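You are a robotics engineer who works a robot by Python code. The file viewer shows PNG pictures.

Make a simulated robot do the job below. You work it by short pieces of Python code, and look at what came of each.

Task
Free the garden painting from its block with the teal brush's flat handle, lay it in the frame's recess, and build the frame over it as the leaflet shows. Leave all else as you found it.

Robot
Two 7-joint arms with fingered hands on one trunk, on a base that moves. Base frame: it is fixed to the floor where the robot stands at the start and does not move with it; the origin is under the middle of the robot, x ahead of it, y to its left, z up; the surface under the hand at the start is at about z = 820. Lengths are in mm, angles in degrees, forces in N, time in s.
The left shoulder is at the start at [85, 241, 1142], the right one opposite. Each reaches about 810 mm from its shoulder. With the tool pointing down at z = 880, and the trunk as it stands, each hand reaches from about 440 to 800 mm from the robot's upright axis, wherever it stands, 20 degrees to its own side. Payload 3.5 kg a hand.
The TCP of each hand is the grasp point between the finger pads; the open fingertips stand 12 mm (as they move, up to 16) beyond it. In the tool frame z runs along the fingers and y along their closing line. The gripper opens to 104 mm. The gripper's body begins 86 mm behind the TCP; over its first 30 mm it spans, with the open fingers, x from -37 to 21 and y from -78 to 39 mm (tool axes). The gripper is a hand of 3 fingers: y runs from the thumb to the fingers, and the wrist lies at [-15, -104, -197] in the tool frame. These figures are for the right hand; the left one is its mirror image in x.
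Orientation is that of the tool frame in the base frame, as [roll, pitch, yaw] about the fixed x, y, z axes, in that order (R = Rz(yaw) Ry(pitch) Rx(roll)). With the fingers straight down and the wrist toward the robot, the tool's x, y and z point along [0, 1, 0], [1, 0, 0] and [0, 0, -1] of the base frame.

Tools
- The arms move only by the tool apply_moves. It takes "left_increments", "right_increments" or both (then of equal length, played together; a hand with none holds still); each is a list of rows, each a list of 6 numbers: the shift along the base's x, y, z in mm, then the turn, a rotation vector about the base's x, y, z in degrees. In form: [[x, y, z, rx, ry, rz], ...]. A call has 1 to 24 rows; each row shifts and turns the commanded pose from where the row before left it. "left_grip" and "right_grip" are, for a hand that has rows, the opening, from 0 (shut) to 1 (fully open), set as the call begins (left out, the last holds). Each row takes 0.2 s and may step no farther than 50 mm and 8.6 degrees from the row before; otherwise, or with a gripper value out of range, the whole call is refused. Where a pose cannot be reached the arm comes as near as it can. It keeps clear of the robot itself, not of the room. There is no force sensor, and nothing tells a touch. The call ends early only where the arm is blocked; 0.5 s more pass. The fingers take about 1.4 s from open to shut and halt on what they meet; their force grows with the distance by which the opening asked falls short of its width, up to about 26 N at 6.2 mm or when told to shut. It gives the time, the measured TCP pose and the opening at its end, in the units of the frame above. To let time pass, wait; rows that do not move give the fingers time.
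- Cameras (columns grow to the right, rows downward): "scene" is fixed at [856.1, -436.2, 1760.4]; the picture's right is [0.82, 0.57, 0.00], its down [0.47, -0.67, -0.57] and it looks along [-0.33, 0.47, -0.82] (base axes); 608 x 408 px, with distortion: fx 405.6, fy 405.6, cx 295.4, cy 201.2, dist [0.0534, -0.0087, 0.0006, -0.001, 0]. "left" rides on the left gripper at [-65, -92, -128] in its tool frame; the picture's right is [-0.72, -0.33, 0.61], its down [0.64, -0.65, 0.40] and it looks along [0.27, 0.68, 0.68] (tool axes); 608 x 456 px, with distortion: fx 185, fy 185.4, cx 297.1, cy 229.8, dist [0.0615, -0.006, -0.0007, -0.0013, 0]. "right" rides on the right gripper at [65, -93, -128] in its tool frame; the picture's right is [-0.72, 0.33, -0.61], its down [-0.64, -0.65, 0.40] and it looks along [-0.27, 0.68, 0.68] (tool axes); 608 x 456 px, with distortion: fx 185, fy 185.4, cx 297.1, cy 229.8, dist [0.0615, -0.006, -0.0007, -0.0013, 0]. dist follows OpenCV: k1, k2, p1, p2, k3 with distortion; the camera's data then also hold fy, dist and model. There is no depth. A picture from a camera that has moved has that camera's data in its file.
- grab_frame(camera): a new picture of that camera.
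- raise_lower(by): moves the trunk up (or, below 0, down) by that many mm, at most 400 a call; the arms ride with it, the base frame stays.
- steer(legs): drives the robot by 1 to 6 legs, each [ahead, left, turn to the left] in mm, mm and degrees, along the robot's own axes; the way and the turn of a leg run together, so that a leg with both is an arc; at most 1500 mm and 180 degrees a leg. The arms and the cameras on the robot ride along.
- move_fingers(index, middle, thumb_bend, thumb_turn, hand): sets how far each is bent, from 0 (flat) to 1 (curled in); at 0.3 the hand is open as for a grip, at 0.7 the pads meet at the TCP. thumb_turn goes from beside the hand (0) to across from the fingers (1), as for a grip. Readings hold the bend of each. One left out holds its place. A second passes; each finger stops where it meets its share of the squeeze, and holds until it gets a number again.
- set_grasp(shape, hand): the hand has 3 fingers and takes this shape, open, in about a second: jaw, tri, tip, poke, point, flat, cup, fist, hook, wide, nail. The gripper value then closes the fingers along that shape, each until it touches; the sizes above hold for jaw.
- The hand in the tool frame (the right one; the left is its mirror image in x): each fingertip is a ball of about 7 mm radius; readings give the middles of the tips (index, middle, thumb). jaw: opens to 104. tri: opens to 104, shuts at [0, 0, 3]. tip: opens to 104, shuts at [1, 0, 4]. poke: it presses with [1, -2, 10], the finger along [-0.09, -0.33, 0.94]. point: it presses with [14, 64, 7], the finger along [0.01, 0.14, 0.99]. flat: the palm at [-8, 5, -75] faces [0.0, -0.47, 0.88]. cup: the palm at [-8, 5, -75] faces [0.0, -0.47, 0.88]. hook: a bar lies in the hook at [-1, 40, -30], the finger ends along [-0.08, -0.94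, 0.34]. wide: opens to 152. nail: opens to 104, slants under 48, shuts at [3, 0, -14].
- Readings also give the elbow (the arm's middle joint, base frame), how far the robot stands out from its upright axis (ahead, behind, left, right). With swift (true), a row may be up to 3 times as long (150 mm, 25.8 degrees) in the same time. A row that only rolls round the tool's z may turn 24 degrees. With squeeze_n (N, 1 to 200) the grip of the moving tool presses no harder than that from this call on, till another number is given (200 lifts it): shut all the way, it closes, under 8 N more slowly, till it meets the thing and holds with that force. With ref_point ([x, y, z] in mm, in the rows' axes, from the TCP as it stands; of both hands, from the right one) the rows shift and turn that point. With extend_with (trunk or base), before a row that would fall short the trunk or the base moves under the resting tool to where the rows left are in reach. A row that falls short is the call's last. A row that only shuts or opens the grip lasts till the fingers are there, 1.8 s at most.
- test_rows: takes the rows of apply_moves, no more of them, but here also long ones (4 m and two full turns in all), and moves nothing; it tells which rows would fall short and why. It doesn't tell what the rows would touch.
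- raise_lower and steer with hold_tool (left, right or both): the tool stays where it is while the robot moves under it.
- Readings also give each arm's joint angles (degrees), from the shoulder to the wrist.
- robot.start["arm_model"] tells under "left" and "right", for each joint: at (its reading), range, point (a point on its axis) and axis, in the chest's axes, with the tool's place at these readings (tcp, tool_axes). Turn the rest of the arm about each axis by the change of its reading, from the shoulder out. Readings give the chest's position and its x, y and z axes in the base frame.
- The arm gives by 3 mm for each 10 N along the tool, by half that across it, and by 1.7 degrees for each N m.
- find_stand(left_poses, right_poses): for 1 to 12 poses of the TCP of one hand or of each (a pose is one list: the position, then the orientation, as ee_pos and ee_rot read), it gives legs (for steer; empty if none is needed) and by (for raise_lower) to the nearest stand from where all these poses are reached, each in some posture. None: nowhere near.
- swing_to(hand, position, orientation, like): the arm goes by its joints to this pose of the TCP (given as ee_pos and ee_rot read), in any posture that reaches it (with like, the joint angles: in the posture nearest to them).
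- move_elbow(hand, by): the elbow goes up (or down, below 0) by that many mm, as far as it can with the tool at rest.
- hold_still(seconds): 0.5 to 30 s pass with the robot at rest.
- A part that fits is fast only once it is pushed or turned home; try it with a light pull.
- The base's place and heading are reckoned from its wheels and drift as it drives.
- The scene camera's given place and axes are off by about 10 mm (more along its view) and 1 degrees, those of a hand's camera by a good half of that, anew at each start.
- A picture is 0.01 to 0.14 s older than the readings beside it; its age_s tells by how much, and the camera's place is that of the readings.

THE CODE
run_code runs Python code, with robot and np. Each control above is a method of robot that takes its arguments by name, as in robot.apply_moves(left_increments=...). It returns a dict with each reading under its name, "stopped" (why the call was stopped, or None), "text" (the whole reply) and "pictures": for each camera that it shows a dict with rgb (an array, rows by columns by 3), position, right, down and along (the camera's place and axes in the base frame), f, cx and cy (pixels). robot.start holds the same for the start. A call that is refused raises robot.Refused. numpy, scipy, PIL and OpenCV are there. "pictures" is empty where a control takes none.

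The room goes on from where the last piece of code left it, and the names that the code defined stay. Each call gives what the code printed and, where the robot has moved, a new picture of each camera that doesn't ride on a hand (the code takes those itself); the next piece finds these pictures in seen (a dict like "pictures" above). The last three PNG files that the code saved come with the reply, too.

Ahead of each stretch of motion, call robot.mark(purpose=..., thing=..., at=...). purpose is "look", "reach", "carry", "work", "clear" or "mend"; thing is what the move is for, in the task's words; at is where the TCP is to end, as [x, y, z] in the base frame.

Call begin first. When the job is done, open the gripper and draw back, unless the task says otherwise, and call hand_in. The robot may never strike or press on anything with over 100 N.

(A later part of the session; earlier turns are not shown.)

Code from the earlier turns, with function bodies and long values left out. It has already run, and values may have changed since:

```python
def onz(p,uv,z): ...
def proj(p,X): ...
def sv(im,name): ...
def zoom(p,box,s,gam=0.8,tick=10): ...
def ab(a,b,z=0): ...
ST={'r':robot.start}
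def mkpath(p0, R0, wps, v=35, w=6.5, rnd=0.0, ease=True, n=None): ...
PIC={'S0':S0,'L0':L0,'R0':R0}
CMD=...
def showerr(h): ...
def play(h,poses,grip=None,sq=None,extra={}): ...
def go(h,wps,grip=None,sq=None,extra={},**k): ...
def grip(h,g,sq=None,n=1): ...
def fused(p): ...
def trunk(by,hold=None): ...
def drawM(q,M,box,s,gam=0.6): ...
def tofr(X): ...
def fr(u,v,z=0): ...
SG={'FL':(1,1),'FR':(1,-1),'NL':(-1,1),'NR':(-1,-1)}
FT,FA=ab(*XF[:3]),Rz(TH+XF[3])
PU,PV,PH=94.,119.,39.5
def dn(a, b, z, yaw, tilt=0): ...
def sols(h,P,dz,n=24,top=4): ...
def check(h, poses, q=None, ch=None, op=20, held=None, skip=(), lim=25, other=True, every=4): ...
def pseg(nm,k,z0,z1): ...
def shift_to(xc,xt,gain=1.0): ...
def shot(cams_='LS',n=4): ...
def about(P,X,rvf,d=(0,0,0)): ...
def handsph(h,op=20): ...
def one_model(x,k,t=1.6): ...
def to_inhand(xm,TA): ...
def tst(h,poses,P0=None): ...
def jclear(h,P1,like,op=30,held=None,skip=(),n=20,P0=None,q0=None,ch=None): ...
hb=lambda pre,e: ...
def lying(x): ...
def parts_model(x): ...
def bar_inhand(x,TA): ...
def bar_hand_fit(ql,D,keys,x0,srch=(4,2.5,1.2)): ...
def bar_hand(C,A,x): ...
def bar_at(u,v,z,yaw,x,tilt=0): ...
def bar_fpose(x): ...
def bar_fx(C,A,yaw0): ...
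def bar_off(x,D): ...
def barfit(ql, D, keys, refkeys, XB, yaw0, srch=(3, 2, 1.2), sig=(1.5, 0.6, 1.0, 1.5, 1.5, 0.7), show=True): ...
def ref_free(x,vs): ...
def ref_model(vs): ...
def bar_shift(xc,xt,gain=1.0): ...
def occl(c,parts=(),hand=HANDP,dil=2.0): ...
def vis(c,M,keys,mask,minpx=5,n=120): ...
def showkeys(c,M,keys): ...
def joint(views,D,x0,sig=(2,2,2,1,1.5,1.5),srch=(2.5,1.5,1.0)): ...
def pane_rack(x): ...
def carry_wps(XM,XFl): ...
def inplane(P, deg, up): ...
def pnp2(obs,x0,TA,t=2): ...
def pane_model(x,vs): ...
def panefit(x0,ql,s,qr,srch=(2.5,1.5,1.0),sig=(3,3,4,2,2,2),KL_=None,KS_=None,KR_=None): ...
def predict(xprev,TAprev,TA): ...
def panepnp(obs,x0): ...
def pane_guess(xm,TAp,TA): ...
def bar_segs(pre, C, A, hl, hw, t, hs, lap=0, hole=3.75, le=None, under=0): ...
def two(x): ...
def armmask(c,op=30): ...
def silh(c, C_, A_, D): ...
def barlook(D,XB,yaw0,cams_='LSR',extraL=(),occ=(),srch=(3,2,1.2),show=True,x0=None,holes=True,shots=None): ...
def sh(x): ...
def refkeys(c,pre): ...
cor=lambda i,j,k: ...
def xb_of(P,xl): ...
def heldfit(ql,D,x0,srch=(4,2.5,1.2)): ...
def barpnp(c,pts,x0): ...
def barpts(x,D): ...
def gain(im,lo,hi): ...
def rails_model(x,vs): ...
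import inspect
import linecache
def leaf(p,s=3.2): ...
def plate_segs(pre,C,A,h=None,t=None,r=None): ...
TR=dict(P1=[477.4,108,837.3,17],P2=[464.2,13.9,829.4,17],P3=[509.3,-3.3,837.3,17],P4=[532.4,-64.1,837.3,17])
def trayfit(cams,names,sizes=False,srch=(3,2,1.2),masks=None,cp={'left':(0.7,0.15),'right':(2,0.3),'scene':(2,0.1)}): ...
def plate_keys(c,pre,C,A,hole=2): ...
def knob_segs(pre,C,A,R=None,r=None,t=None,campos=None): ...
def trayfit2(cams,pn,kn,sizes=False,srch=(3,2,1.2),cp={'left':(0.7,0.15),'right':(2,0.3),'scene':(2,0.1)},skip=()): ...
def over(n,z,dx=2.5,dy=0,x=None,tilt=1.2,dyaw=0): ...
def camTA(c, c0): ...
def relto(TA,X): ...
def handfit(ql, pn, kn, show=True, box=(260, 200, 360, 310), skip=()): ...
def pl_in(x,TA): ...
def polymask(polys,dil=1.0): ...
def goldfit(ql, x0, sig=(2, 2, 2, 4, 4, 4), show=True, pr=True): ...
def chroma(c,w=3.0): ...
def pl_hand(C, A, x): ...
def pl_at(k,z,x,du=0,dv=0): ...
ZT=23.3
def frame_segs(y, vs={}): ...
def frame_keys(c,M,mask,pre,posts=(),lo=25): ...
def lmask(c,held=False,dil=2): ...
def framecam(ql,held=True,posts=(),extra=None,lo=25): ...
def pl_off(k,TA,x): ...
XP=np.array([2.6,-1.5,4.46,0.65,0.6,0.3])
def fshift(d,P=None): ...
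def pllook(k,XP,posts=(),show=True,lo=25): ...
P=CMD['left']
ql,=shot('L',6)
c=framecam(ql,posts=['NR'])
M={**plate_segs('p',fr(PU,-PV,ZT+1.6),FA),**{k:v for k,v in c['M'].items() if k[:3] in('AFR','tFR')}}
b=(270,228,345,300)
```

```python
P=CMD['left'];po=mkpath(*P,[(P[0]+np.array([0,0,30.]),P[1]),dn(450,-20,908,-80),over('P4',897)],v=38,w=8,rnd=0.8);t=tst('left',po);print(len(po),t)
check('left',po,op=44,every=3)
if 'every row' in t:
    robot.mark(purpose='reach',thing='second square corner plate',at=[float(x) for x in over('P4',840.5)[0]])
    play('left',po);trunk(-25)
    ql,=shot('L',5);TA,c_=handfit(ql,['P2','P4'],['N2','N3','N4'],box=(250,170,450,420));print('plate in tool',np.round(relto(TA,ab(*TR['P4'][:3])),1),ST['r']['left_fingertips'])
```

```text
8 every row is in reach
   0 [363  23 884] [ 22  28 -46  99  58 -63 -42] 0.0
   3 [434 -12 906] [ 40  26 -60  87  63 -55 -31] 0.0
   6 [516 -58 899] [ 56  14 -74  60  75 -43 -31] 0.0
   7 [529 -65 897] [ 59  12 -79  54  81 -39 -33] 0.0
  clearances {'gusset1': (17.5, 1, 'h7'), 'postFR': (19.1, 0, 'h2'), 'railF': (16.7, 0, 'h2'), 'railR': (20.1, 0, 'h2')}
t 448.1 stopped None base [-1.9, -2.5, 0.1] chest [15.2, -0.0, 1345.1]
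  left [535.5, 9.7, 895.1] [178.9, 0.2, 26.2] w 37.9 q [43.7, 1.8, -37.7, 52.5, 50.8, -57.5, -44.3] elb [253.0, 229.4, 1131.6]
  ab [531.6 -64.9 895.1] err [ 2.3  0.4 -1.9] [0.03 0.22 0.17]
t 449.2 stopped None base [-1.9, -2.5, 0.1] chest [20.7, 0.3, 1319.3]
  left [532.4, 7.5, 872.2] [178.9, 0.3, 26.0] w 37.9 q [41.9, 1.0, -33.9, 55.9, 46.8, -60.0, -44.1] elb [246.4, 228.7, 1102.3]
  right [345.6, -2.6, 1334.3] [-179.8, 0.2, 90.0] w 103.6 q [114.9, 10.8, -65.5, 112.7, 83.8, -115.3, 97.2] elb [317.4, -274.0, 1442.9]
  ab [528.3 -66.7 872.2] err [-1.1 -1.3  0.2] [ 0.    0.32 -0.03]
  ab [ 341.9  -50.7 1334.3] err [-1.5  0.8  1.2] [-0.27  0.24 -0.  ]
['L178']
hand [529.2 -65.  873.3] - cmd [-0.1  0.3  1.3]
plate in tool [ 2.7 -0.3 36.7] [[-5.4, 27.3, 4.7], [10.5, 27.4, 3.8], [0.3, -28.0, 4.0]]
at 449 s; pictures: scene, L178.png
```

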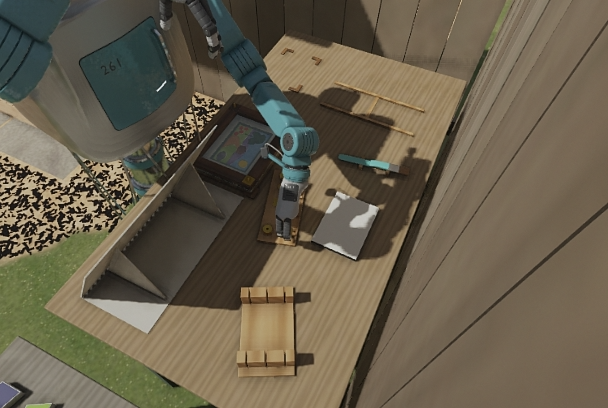

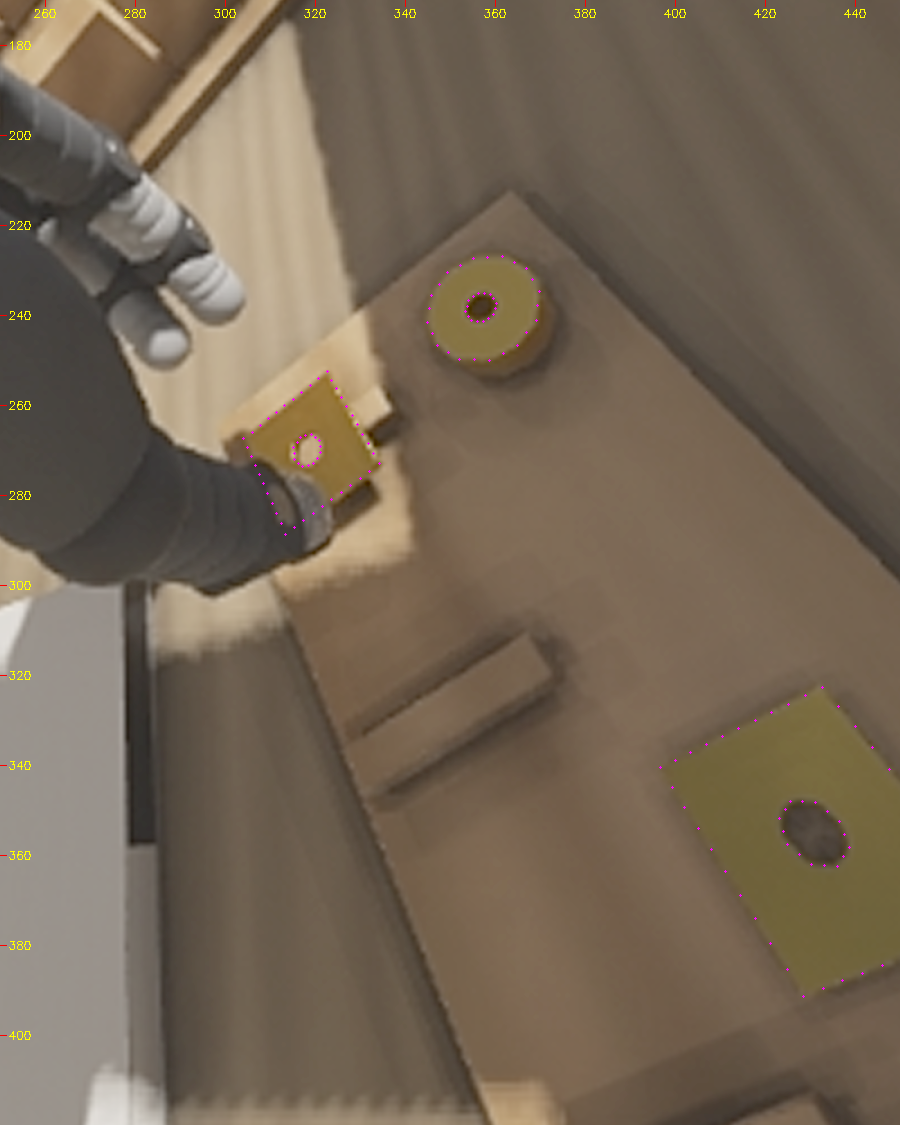

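```python
def pickplate(n,refs,mark,dx=2.5,dy=-0.8,z=839.7,lift=True):
    po=mkpath(*CMD['left'],[over(n,z,dx,dy)],v=11);play('left',po,grip=0.38)
    ql,=shot('L',4);TA,c_=handfit(ql,*refs,show=False);d=relto(TA,ab(*TR[n][:3]));print('plate in tool',np.round(d,1),ST['r']['left_fingertips'])
    if not(d[2]<4.9 and abs(d[1]-dy)<2.2 and abs(d[0]-dx)<2.2): return None
    grip('left',0.0,7);ql,=shot('L',6)
    x=goldfit(ql,[d[0],-1.4,d[2],1,0,0],sig=(2,2,0.3,2,1,3),show=True,pr=False);print('in hand',np.round(x,1));return x
xa=pickplate('P4',(['P4'],['N4']),None)
```

```text
t 450.4 stopped None base [-1.9, -2.5, 0.1] chest [20.8, 0.2, 1319.3]
  left [533.9, 8.8, 842.1] [178.9, 0.4, 26.0] w 37.9 q [42.6, -1.2, -33.5, 46.7, 48.7, -54.6, -50.1] elb [250.5, 219.5, 1101.2]
  ab [529.9 -65.6 842.1] err [0.3 0.5 2.4] [-0.03  0.41 -0.03]
['L179']
hand [529.9 -65.6 841.8] - cmd [0.3 0.5 2.1]
plate in tool [ 2.1 -0.5  5.2] [[-5.4, 27.3, 4.7], [10.5, 27.4, 3.8], [0.3, -28.0, 4.0]]
at 450 s; pictures: scene
```

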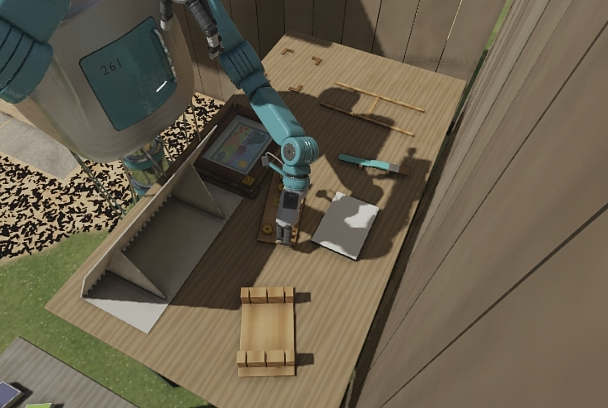

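```python
P=CMD['left'];play('left',[(P[0]+[0,0,-1.0],P[1])])
grip('left',0.0,7);ql,=shot('L',6);TA,c_=handfit(ql,[],['N4'],show=False);d=relto(TA,ab(*TR['P4'][:3]));print('plate was at',np.round(d,1))
xa=goldfit(ql,[2.2,-1.4,4.6,1,0,0],sig=(2,2,0.4,2,1,3),show=True,pr=False);print('in hand',np.round(xa,1))
Pe=pl_at('NR',884,xa);P=CMD['left']
wps=[(P[0]+np.array([0,0,22.]),P[1]),dn(455,-15,900,-80),dn(370,48,908,-88),dn(250,50,905,-90),(Pe[0]+ab(8,6,10),Pe[1]),Pe]
po=mkpath(*P,wps,v=34,w=7,rnd=0.9);print(len(po),tst('left',po+[pl_at('NR',864,xa)]))
check('left',po+[pl_at('NR',864,xa)],op=26,every=2,skip=('tray','table'));q=check('left',[pl_at('NR',z,xa) for z in (864,880,895)],q=[-13,26,-39,133,30,-73,-34],op=44,every=0)
```

```text
t 451.0 stopped None base [-1.9, -2.5, 0.1] chest [20.7, 0.3, 1319.3]
  left [533.6, 9.4, 839.8] [179.0, 0.3, 26.0] w 39.5 q [42.6, -1.2, -33.6, 46.7, 48.6, -54.6, -50.2] elb [251.1, 219.6, 1103.4]
  ab [529.7 -65.  839.8] err [0.1 1.2 1.1] [ 0.1   0.35 -0.03]
t 452.4 stopped None base [-1.9, -2.5, 0.1] chest [20.4, 0.5, 1319.3]
  left [533.6, 9.7, 840.0] [179.1, 0.4, 26.0] w 21.2 q [42.7, -1.2, -33.6, 46.6, 48.6, -54.6, -50.1] elb [250.6, 217.2, 1100.0]
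  ab [529.8 -64.7 840. ] err [0.2 1.4 1.3] [ 0.16  0.47 -0.04]
  tips [[-6.9, 13.8, 4.3], [11.0, 15.9, 4.1], [0.1, -24.0, 3.1]] bend [0.64, 0.63, 0.58, 1.0]
['L180']
hand [529.7 -65.1 841. ] - cmd [0.1 1.1 2.3]
plate was at [2.1 0.1 4.4]
in hand [ 2.6 -1.4  4.6  1.1 -0.1 -0.5]
15 every row is in reach
   0 [529 -66 852] [ 43   2 -39  51  52 -55 -45] 0.0
   2 [491 -40 881] [ 42  15 -51  73  58 -58 -34] 0.0
   4 [442  -5 900] [ 44  29 -61  91  64 -56 -27] 0.0
   6 [391  32 906] [ 47  41 -73 104  68 -50 -24] 0.0
   8 [333  49 907] [ 43  47 -74 116  62 -49 -19] 0.0
   10 [270  49 905] [ 36  50 -76 127  49 -50 -10] 0.0
   12 [209  36 901] [ 28  48 -78 134  35 -53  -1] 0.0
   14 [175  21 889] [ 21  44 -78 134  26 -55   0] 0.0
   15 [175  21 869] [ 20  43 -79 130  25 -52  -2] 0.0
  clearances {'postFR': (22.5, 7, 'h1'), 'leaflet': (1.1, 11, 'h7'), 'postNR': (9.2, 15, 'h2'), 'railN': (1.2, 15, 'h2'), 'railR': (2.1, 15, 'h2'), 'frame': (15.7, 15, 'h2')}
  clearances {'frame': (15.5, 0, 'h2'), 'leaflet': (5.4, 0, 'h1'), 'postNR': (18.2, 0, 'h2'), 'railN': (1.0, 0, 'h2'), 'railR': (7.9, 0, 'h2')}
at 452 s; pictures: scene, L180.png
```

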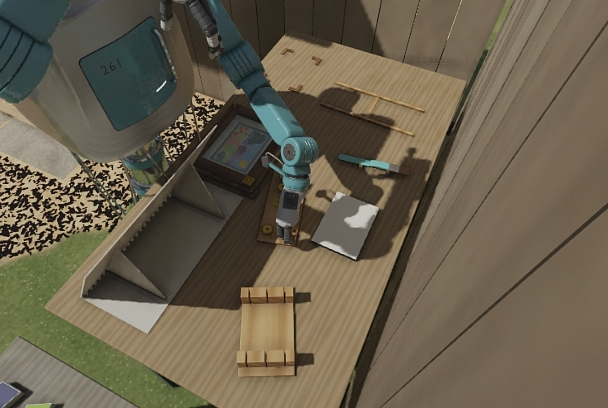

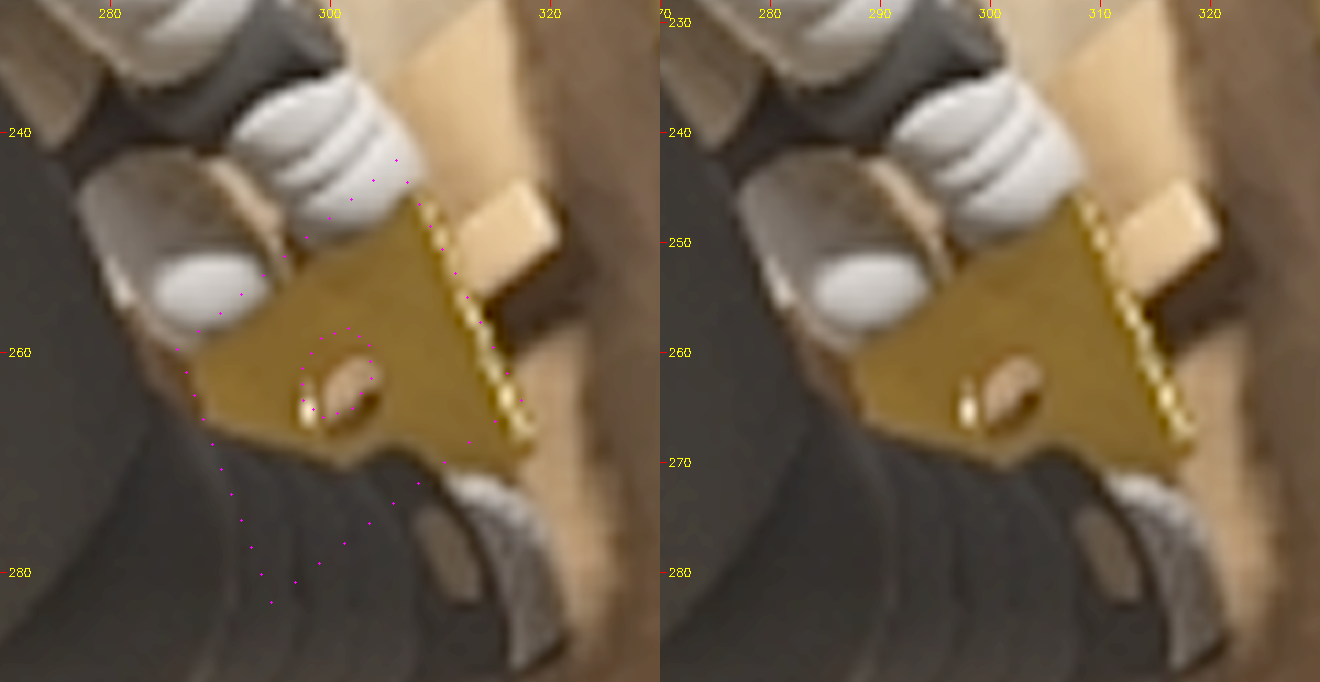

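```python
xa=goldfit(ql,[2.2,-4.2,4.6,1,0,0],sig=(1.5,1.5,0.4,2,1,3),show=False,pr=False);print('in hand',np.round(xa,1))
robot.mark(purpose='carry',thing='second square corner plate',at=[float(x) for x in fr(-PU,-PV,30)])
P=CMD['left'];play('left',[(P[0]+[0,0,z],P[1]) for z in (4,11,19,26)]);print(ST['r']['left_fingertips'])
ql,=shot('L',6);XP=goldfit(ql,xa,sig=(1.5,2,0.6,2,2,2))
Pe=pl_at('NR',884,XP);P=CMD['left']
wps=[dn(470,-15,897,-78),dn(380,55,906,-88),dn(245,66,904,-90),(Pe[0]+ab(2,18,10),Pe[1]),Pe]
po=mkpath(*P,wps,v=34,w=7,rnd=0.8);print(len(po),tst('left',po+[pl_at('NR',864,XP)]))
check('left',po+[pl_at('NR',864,XP)],op=26,every=0,skip=('tray','table'))
```

```text
in hand [ 3.  -4.6  4.6  1.  -0.   1. ]
t 453.7 stopped None base [-1.9, -2.5, 0.1] chest [20.8, 0.3, 1319.3]
  left [534.0, 9.9, 865.8] [179.0, 0.4, 26.0] w 20.9 q [42.1, 0.6, -33.8, 53.9, 47.2, -58.9, -45.5] elb [246.9, 227.0, 1100.2]
  ab [530.2 -64.5 865.8] err [0.6 1.6 1.1] [ 0.07  0.44 -0.03]
[[-6.0, 14.1, 4.9], [11.0, 15.9, 4.1], [0.3, -22.4, 3.3]]
['L181']
x [2.59, -3.21, 4.51, 1.15, 0.31, 1.58]
sd [0.3, 0.46, 0.57, 1.52, 1.56, 1.38]
    left [-0.0, 0.0, -0.0, 0.0, 0.0, 0.0] [0.12, 0.3, 0.1, 0.24, 0.09, 0.17, 0.61, 0.77, -0.54, 0.3, 0.1, 0.24, 0.09, 0.17, 0.61, 0.77, -0.54, 0.56, 0.17, -0.09]
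15 every row is in reach
  clearances {'postFR': (21.5, 6, 'h0'), 'leaflet': (8.0, 15, 'h1'), 'postNR': (7.2, 15, 'h2'), 'railN': (1.2, 15, 'h2'), 'railR': (1.5, 15, 'h2'), 'frame': (15.7, 15, 'h2')}
at 454 s; pictures: scene, L181.png
```

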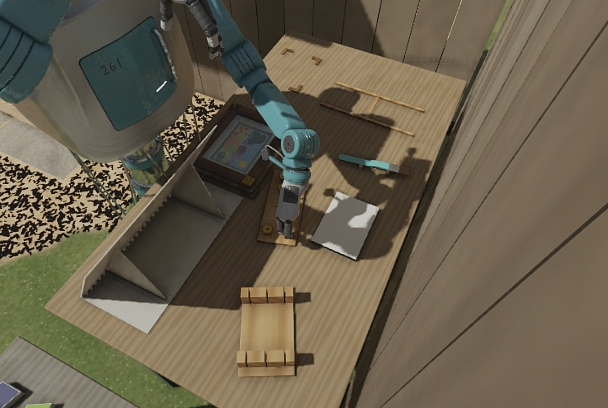

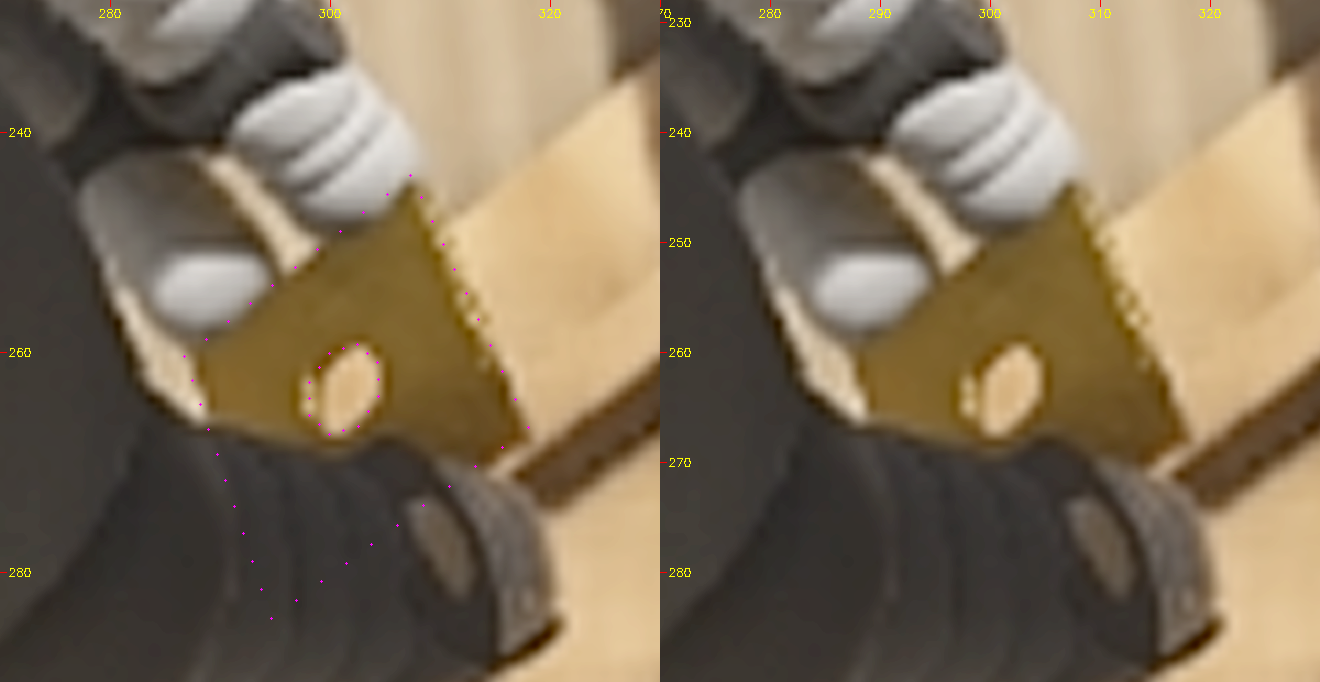

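```python
play('left',po);print(ST['r']['left_fingertips'])
o,x=pllook('NR',XP)
c=ST['c'];sv(gain(drawM(c,showkeys(c,c['M'],c['K']),(150,100,608,456),2.6,0.6),20,220),'c61.png')
```

```text
t 457.2 stopped None base [-1.9, -2.5, 0.1] chest [19.0, 0.1, 1320.5]
  left [169.6, 44.5, 887.9] [178.7, 0.6, 10.2] w 20.9 q [-9.3, 30.5, -45.2, 133.3, 28.9, -68.0, -26.8] elb [0.6, 379.2, 1048.9]
  ab [174.1  20.5 887.9] err [-0.8  1.2 -0.7] [-0.16  0.27  0.18]
[[-6.0, 14.1, 4.9], [11.0, 15.9, 4.1], [0.3, -22.4, 3.3]]
['L182']
hand [ -96.1 -121.1  887.7] - cmd [ 0.4  1.1 -0.9] - reading [-0.  0.  0.]
in hand [ 2.6 -3.2  4.5  1.2  0.3  1.6] [[-6.0, 14.1, 4.9], [11.0, 15.9, 4.1], [0.3, -22.4, 3.3]]
hole - post (u,v,gap) [0.3 1.1 8.9] turn [-0.1  0.3  0.2]
at 457 s; pictures: scene, L182.png, c61.png
```

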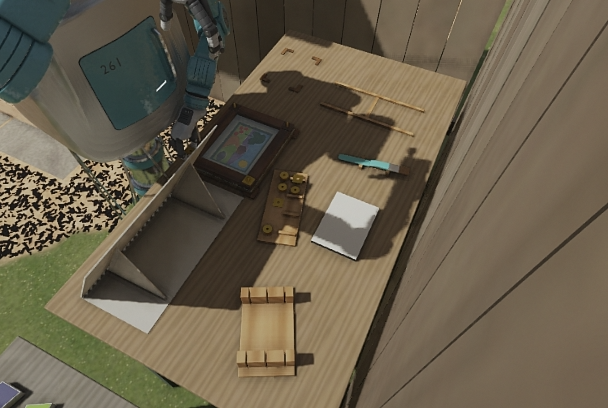

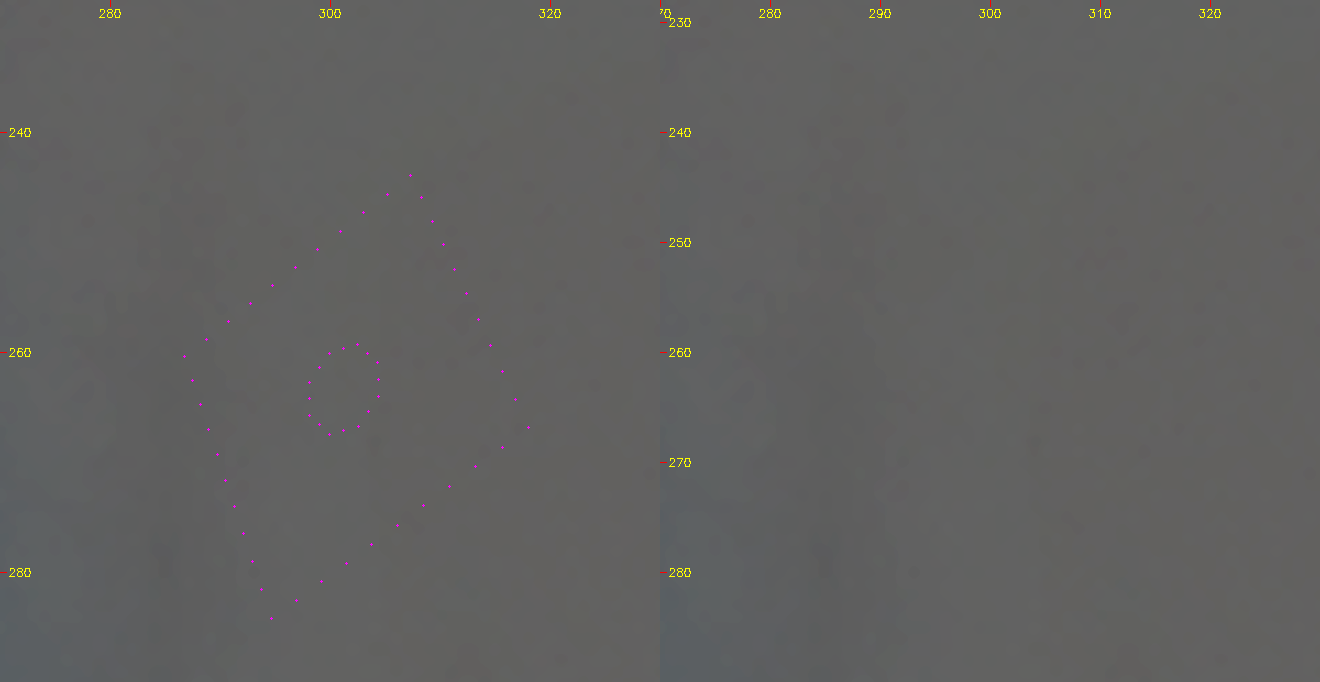

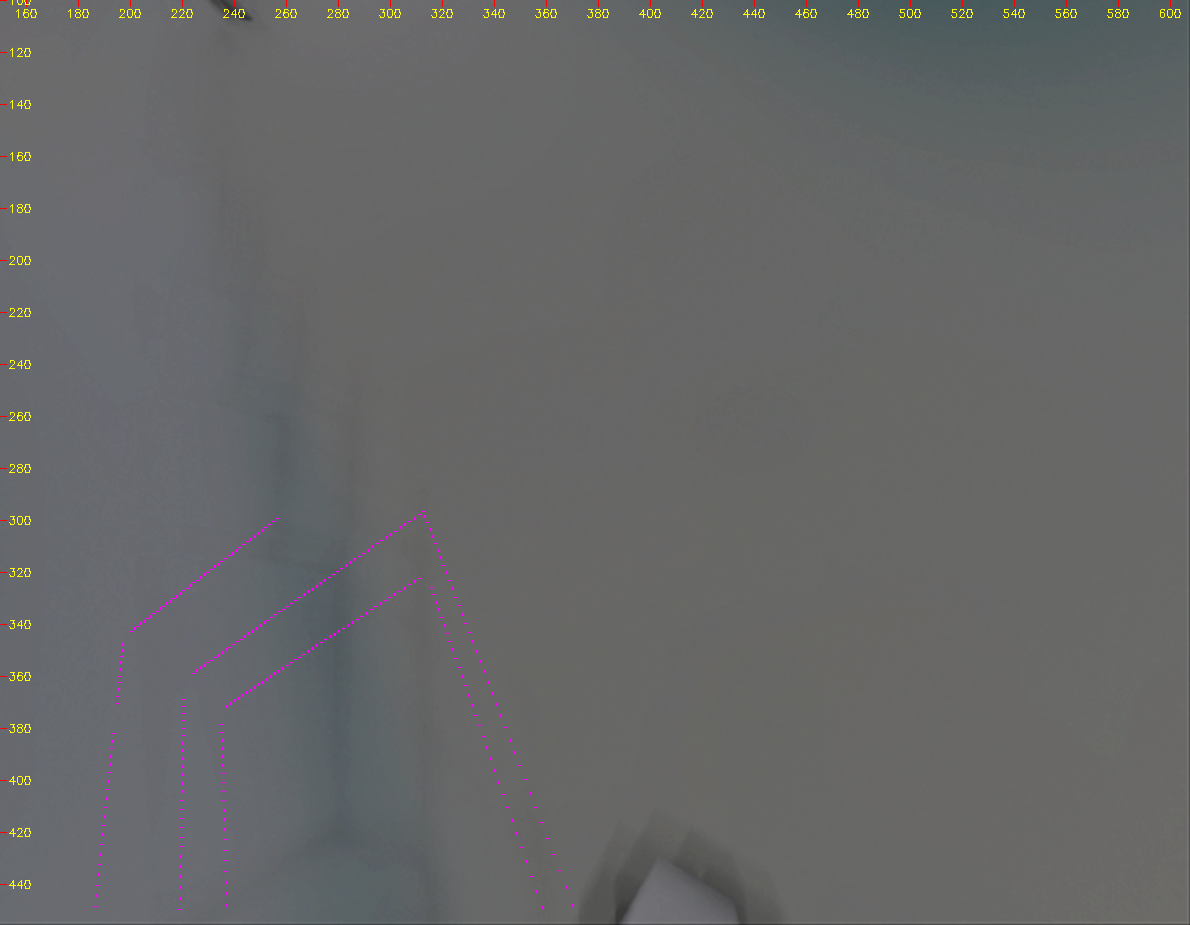

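```python
print(ST['r']['text'][:1500])
s,qr=shot('SR',8)
cp_=np.array(PIC['L182']['position']);print(cp_,proj(s,[cp_]),proj(qr,[cp_]))
sv(np.hstack([gain(zoom(s,(130,40,260,190),5,0.6),0,230),gain(zoom(qr,(0,306,130,456),5,0.6),0,230)]),'c62.png')
sv(zoom(fused(PIC['L182']),(0,0,608,456),1.6,0.6),'c63.png')
```

```text
time: 457.2
left_ee_pos: [169.6, 44.5, 887.9]
left_ee_rot: [178.7, 0.6, 10.2]
left_grip_width: 20.9
left_shape: jaw
left_bend: [0.64, 0.63, 0.59, 1.0]
left_fingertips: [[-6.0, 14.1, 4.9], [11.0, 15.9, 4.1], [0.3, -22.4, 3.3]]
left_joint angles: [-9.3, 30.5, -45.2, 133.3, 28.9, -68.0, -26.8]
left_elbow: [0.6, 379.2, 1048.9]
right_ee_pos: [345.9, -2.4, 1333.9]
right_ee_rot: [-179.8, 0.2, 90.0]
right_grip_width: 103.6
right_shape: jaw
right_bend: [0.3, 0.3, 0.3, 0.97]
right_fingertips: [[5.9, 57.4, 2.9], [-10.9, 59.6, 4.4], [-0.5, -58.6, 2.3]]
right_joint angles: [114.7, 10.9, -65.7, 112.9, 83.7, -115.2, 97.2]
right_elbow: [314.9, -273.7, 1443.5]
left joints allow a turn about the tool's z of: [170.0, -10.0]
trunk travel left (down, up): [-415.0, 339.0]
robot x, y, heading: [-1.9, -2.5, 0.1]
stands out: [422.0, 240.0, 450.0, 338.0]
chest position: [19.0, 0.1, 1320.5]
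chest axes: [[0.9985, 0.0, -0.054], [0.0, 1.0, -0.0001], [0.054, 0.0001, 0.9985]]
['S105', 'R66']
[  91.29661674  126.75541432 1014.72450438] [[177.8171926   87.21341984]] [[-156.40118438  519.5288346 ]]
at 457 s; pictures: c62.png, c63.png
```

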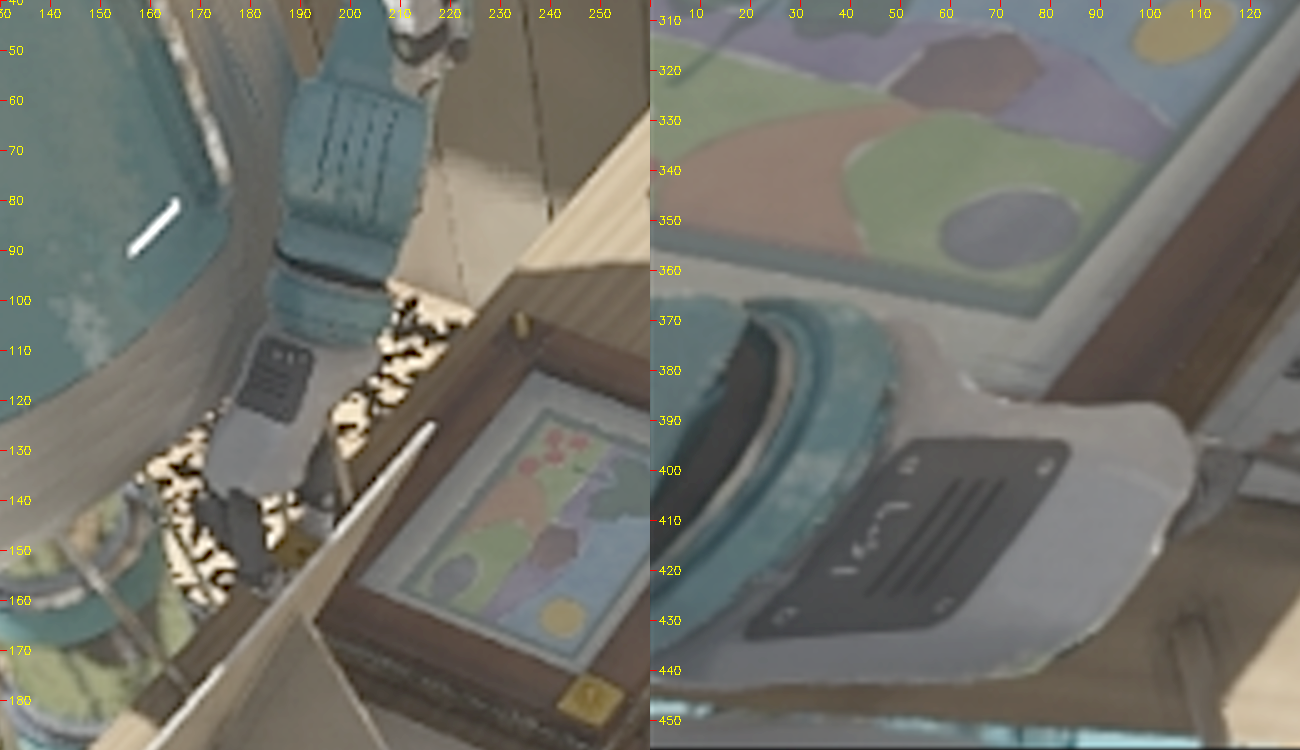

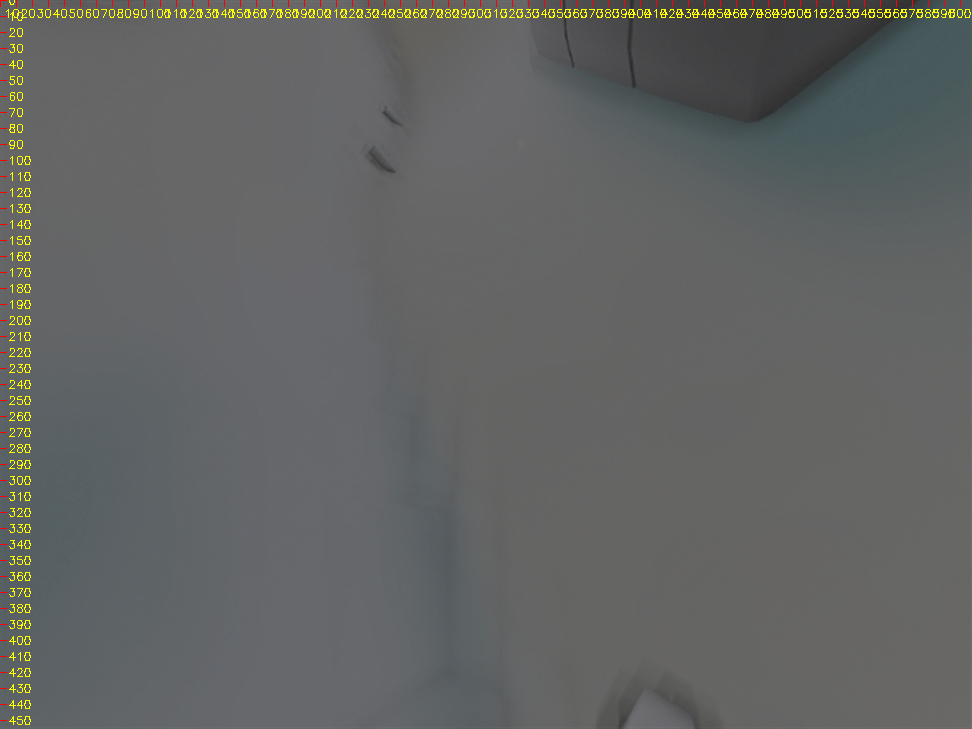

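```python
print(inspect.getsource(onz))
c0=np.array(s['position'])
for uv in [(130,147),(145,139),(160,131),(170,119),(178,105),(183,90)]:
    X=np.array(onz(s,uv,0.0)).ravel();d=X-c0
    print(uv,[np.round(c0+d*(x-c0[0])/d[0]).tolist() for x in (90,110,130)])
for dz in (250,275,300):
    for nm,P_ in (('NR',pl_at('NR',865,XP)),('P1',over('P1',840)),('P2',over('P2',840)),('N3',dn(488.7,66.3,840,-73)),('FR',pl_at('FR',865,XP))):
        print(nm,end='');sols('left',P_,dz,top=1)
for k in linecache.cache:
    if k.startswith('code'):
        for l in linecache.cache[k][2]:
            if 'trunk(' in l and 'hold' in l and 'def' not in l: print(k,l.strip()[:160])
L=[k for k in PIC if k[0]=='L'];o=[]
for k in L[-70:]:
    p=PIC[k];X=np.array([100,60,980.]);al=(X-np.array(p['position']))@np.array(p['along']);u=proj(p,[X])[0]
    if al>0 and 0<u[0]<608 and 0<u[1]<456: o.append((k,np.round(u).tolist()))
print(o)
```

```text
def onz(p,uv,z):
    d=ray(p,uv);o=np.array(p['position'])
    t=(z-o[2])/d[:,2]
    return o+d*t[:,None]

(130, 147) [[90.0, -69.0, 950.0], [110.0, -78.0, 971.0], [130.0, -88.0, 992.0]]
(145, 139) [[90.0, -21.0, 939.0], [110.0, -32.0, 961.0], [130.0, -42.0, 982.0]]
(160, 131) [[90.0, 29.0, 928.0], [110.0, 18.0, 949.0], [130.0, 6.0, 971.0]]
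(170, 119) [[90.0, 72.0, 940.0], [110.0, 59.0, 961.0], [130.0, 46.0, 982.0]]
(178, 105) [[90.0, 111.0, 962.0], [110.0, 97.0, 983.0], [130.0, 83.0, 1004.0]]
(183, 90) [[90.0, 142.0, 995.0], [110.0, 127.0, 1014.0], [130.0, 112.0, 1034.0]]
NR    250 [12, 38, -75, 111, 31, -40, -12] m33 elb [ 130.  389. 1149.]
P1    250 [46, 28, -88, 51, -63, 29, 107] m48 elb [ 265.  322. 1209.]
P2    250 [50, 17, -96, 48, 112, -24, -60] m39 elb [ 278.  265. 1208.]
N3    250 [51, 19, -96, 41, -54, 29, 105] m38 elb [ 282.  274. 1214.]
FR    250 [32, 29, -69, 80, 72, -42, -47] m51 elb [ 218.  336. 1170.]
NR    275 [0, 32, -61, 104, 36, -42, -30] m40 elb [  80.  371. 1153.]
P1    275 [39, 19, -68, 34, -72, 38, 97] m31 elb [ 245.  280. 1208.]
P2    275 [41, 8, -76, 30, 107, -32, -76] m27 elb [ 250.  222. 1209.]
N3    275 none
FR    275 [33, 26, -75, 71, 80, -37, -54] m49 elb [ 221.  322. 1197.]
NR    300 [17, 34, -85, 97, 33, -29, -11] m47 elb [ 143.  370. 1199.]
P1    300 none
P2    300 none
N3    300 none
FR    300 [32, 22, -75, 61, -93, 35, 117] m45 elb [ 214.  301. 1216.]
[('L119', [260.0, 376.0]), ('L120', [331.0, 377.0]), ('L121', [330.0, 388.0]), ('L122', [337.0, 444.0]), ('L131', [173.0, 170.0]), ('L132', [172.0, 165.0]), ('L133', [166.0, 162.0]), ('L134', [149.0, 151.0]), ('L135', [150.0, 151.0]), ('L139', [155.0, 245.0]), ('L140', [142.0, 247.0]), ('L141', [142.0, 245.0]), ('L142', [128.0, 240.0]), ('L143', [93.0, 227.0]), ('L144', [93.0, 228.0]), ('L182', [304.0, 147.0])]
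at 457 s; pictures: none, as the robot has not moved
```

```python
ims=[]
for n in ('L131','L141','L120'):
    q=fused(PIC[n]);print(n,np.round(q['position']))
    im=zoom(q,(0,0,420,456),1.25,0.6);im=np.ascontiguousarray(im)
    dz={'L131':0,'L141':0,'L120':0}[n]
    ims.append(im)
sv(np.hstack(ims),'c64.png')
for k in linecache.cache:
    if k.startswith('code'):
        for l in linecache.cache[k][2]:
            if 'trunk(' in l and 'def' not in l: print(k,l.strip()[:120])
```

```text
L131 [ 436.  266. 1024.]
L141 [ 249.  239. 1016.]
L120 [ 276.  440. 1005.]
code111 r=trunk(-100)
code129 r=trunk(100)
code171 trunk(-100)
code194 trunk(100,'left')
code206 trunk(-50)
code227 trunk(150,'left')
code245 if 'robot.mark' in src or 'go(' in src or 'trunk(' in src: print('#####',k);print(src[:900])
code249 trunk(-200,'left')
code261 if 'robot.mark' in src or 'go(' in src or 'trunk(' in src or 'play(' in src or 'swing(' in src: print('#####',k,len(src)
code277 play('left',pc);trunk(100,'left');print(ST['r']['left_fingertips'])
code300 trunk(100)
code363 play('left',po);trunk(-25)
at 457 s; pictures: c64.png
```

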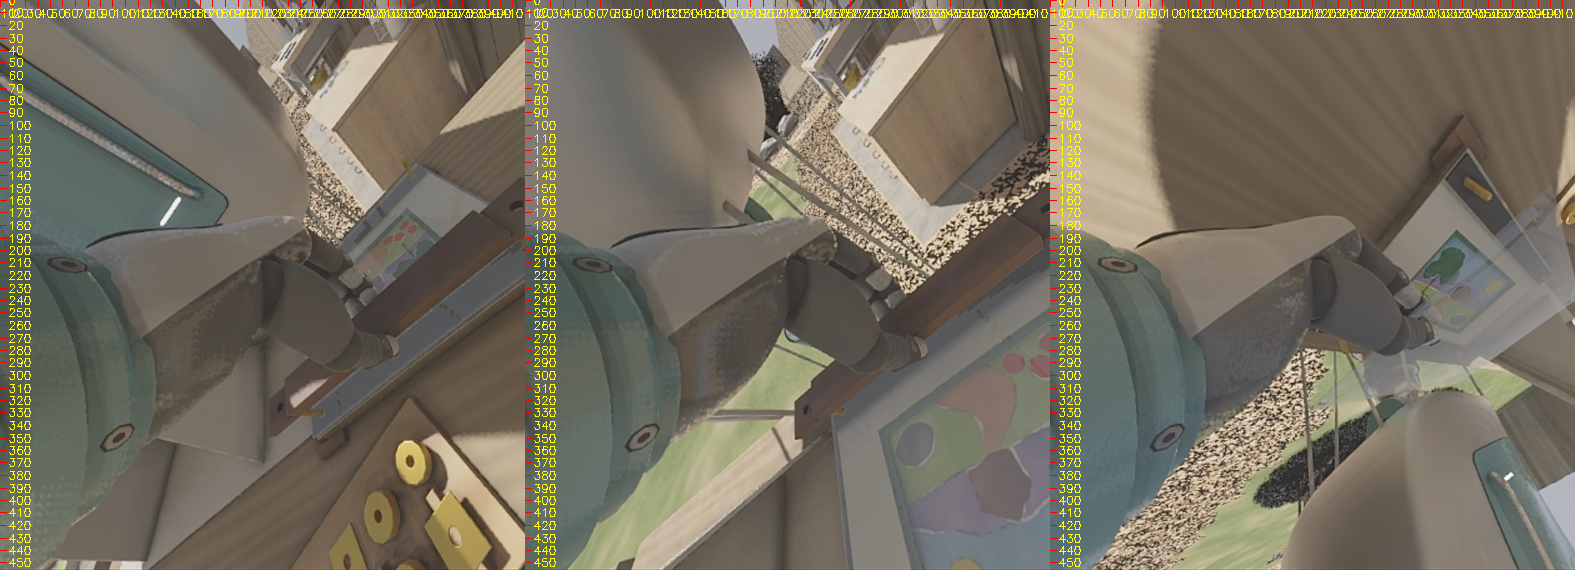

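```python
robot.mark(purpose='mend',thing='second square corner plate (hand camera too close to the trunk)',at=[float(x) for x in CMD['left'][0]])
r=trunk(75,'left');showerr('left');print(ST['r']['left_fingertips'])
ql,=shot('L',6);sv(gain(zoom(ql,(0,0,608,456),2,0.6),10,220),'c65.png')
```

```text
t 459.0 stopped None base [-1.9, -2.5, 0.1] chest [9.5, 0.9, 1394.9]
  left [169.6, 44.0, 887.5] [178.7, 0.6, 10.1] w 20.9 q [-9.8, 29.2, -47.0, 117.0, 31.7, -54.7, -34.5] elb [-6.1, 370.1, 1121.9]
  right [347.7, -2.3, 1408.2] [179.8, -0.1, 90.0] w 103.6 q [111.8, 11.0, -65.5, 111.8, 81.4, -115.1, 95.3] elb [308.2, -271.8, 1509.4]
  ab [ 344.   -50.7 1408.2] err [0.6 0.8 0.1] [-0.03 -0.2  -0.  ]
  ab [174.1  20.  887.5] err [-0.9  0.7 -1.1] [-0.16  0.27  0.08]
[[-6.0, 14.1, 4.9], [11.0, 15.9, 4.1], [0.3, -22.4, 3.3]]
['L183']
at 459 s; pictures: scene, c65.png
```

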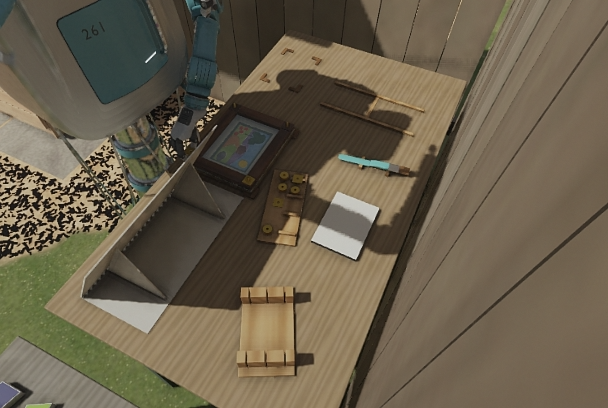

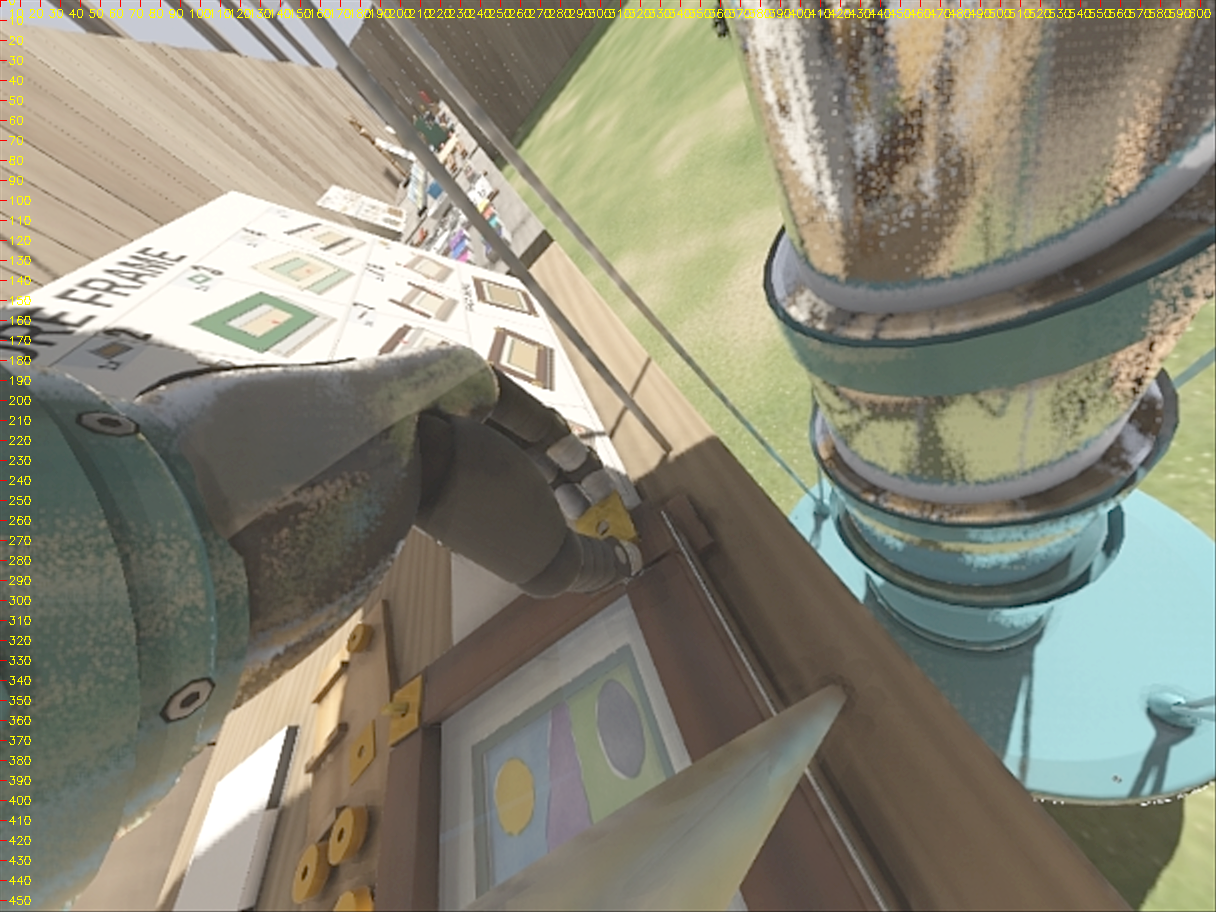

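```python
STAY=[(245,458),(414,339),(427,346),(372,458)]
def frame_keys(c,M,mask,pre,posts=(),lo=25):
    p=tofr(np.array(c['position']));K=['wL','wN','wF','wR']
    for nm,ax,sg,P_ in (('F',0,1,PU),('N',0,-1,PU),('R',1,-1,PV),('L',1,1,PV)):
        d=p[ax]*sg
        if d<P_+14: K.append('r'+nm+'o')
        K.append('r'+nm+'i' if d>P_-18 else 'r'+nm+'ib')
    for k,(su,sv_) in SG.items():
        if p[0]*su<108 and k not in DONE: K.append(('e'+k,0.1,0.9))
    for k in posts: K+=pseg(pre,k,lo,38)*2
    # window edges hidden behind a rail are left out
    cp_=p;out=[]
    for k in vis(c,M,K,mask,minpx=4):
        if k[0][0]=='w':
            m=tofr(M[k[0]][0]+(M[k[0]][1]-M[k[0]][0])*(k[1]+k[2])/2);t=m+(cp_-m)*(ZT-m[2])/(cp_[2]-m[2])
            if abs(t[0])>76 or abs(t[1])>101: continue
        out.append(k)
    return out
DONE={'FR'}
c=framecam(ql,extra=polymask([STAY],2),posts=['FR'],lo=27)
x=goldfit(ql,XP,sig=(1,1,0.4,1.5,1.5,1.5),pr=False);print(np.round(x,1));pl_off('NR',c['TA'],x)
sv(gain(drawM(c,showkeys(c,c['M'],c['K']),(180,230,400,456),5,0.6),20,220),'c61.png')
```

```text
hand [ -95.7 -121.3  887.8] - cmd [ 0.8  0.9 -0.8] - reading [ 0.4 -0.2  0.1]
[ 2.6 -3.3  4.5  1.   0.8  1.5]
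hole - post (u,v,gap) [0.7 1.  9. ] turn [-0.3 -0.2  0.3]
at 459 s; pictures: L183.png, c61.png
```

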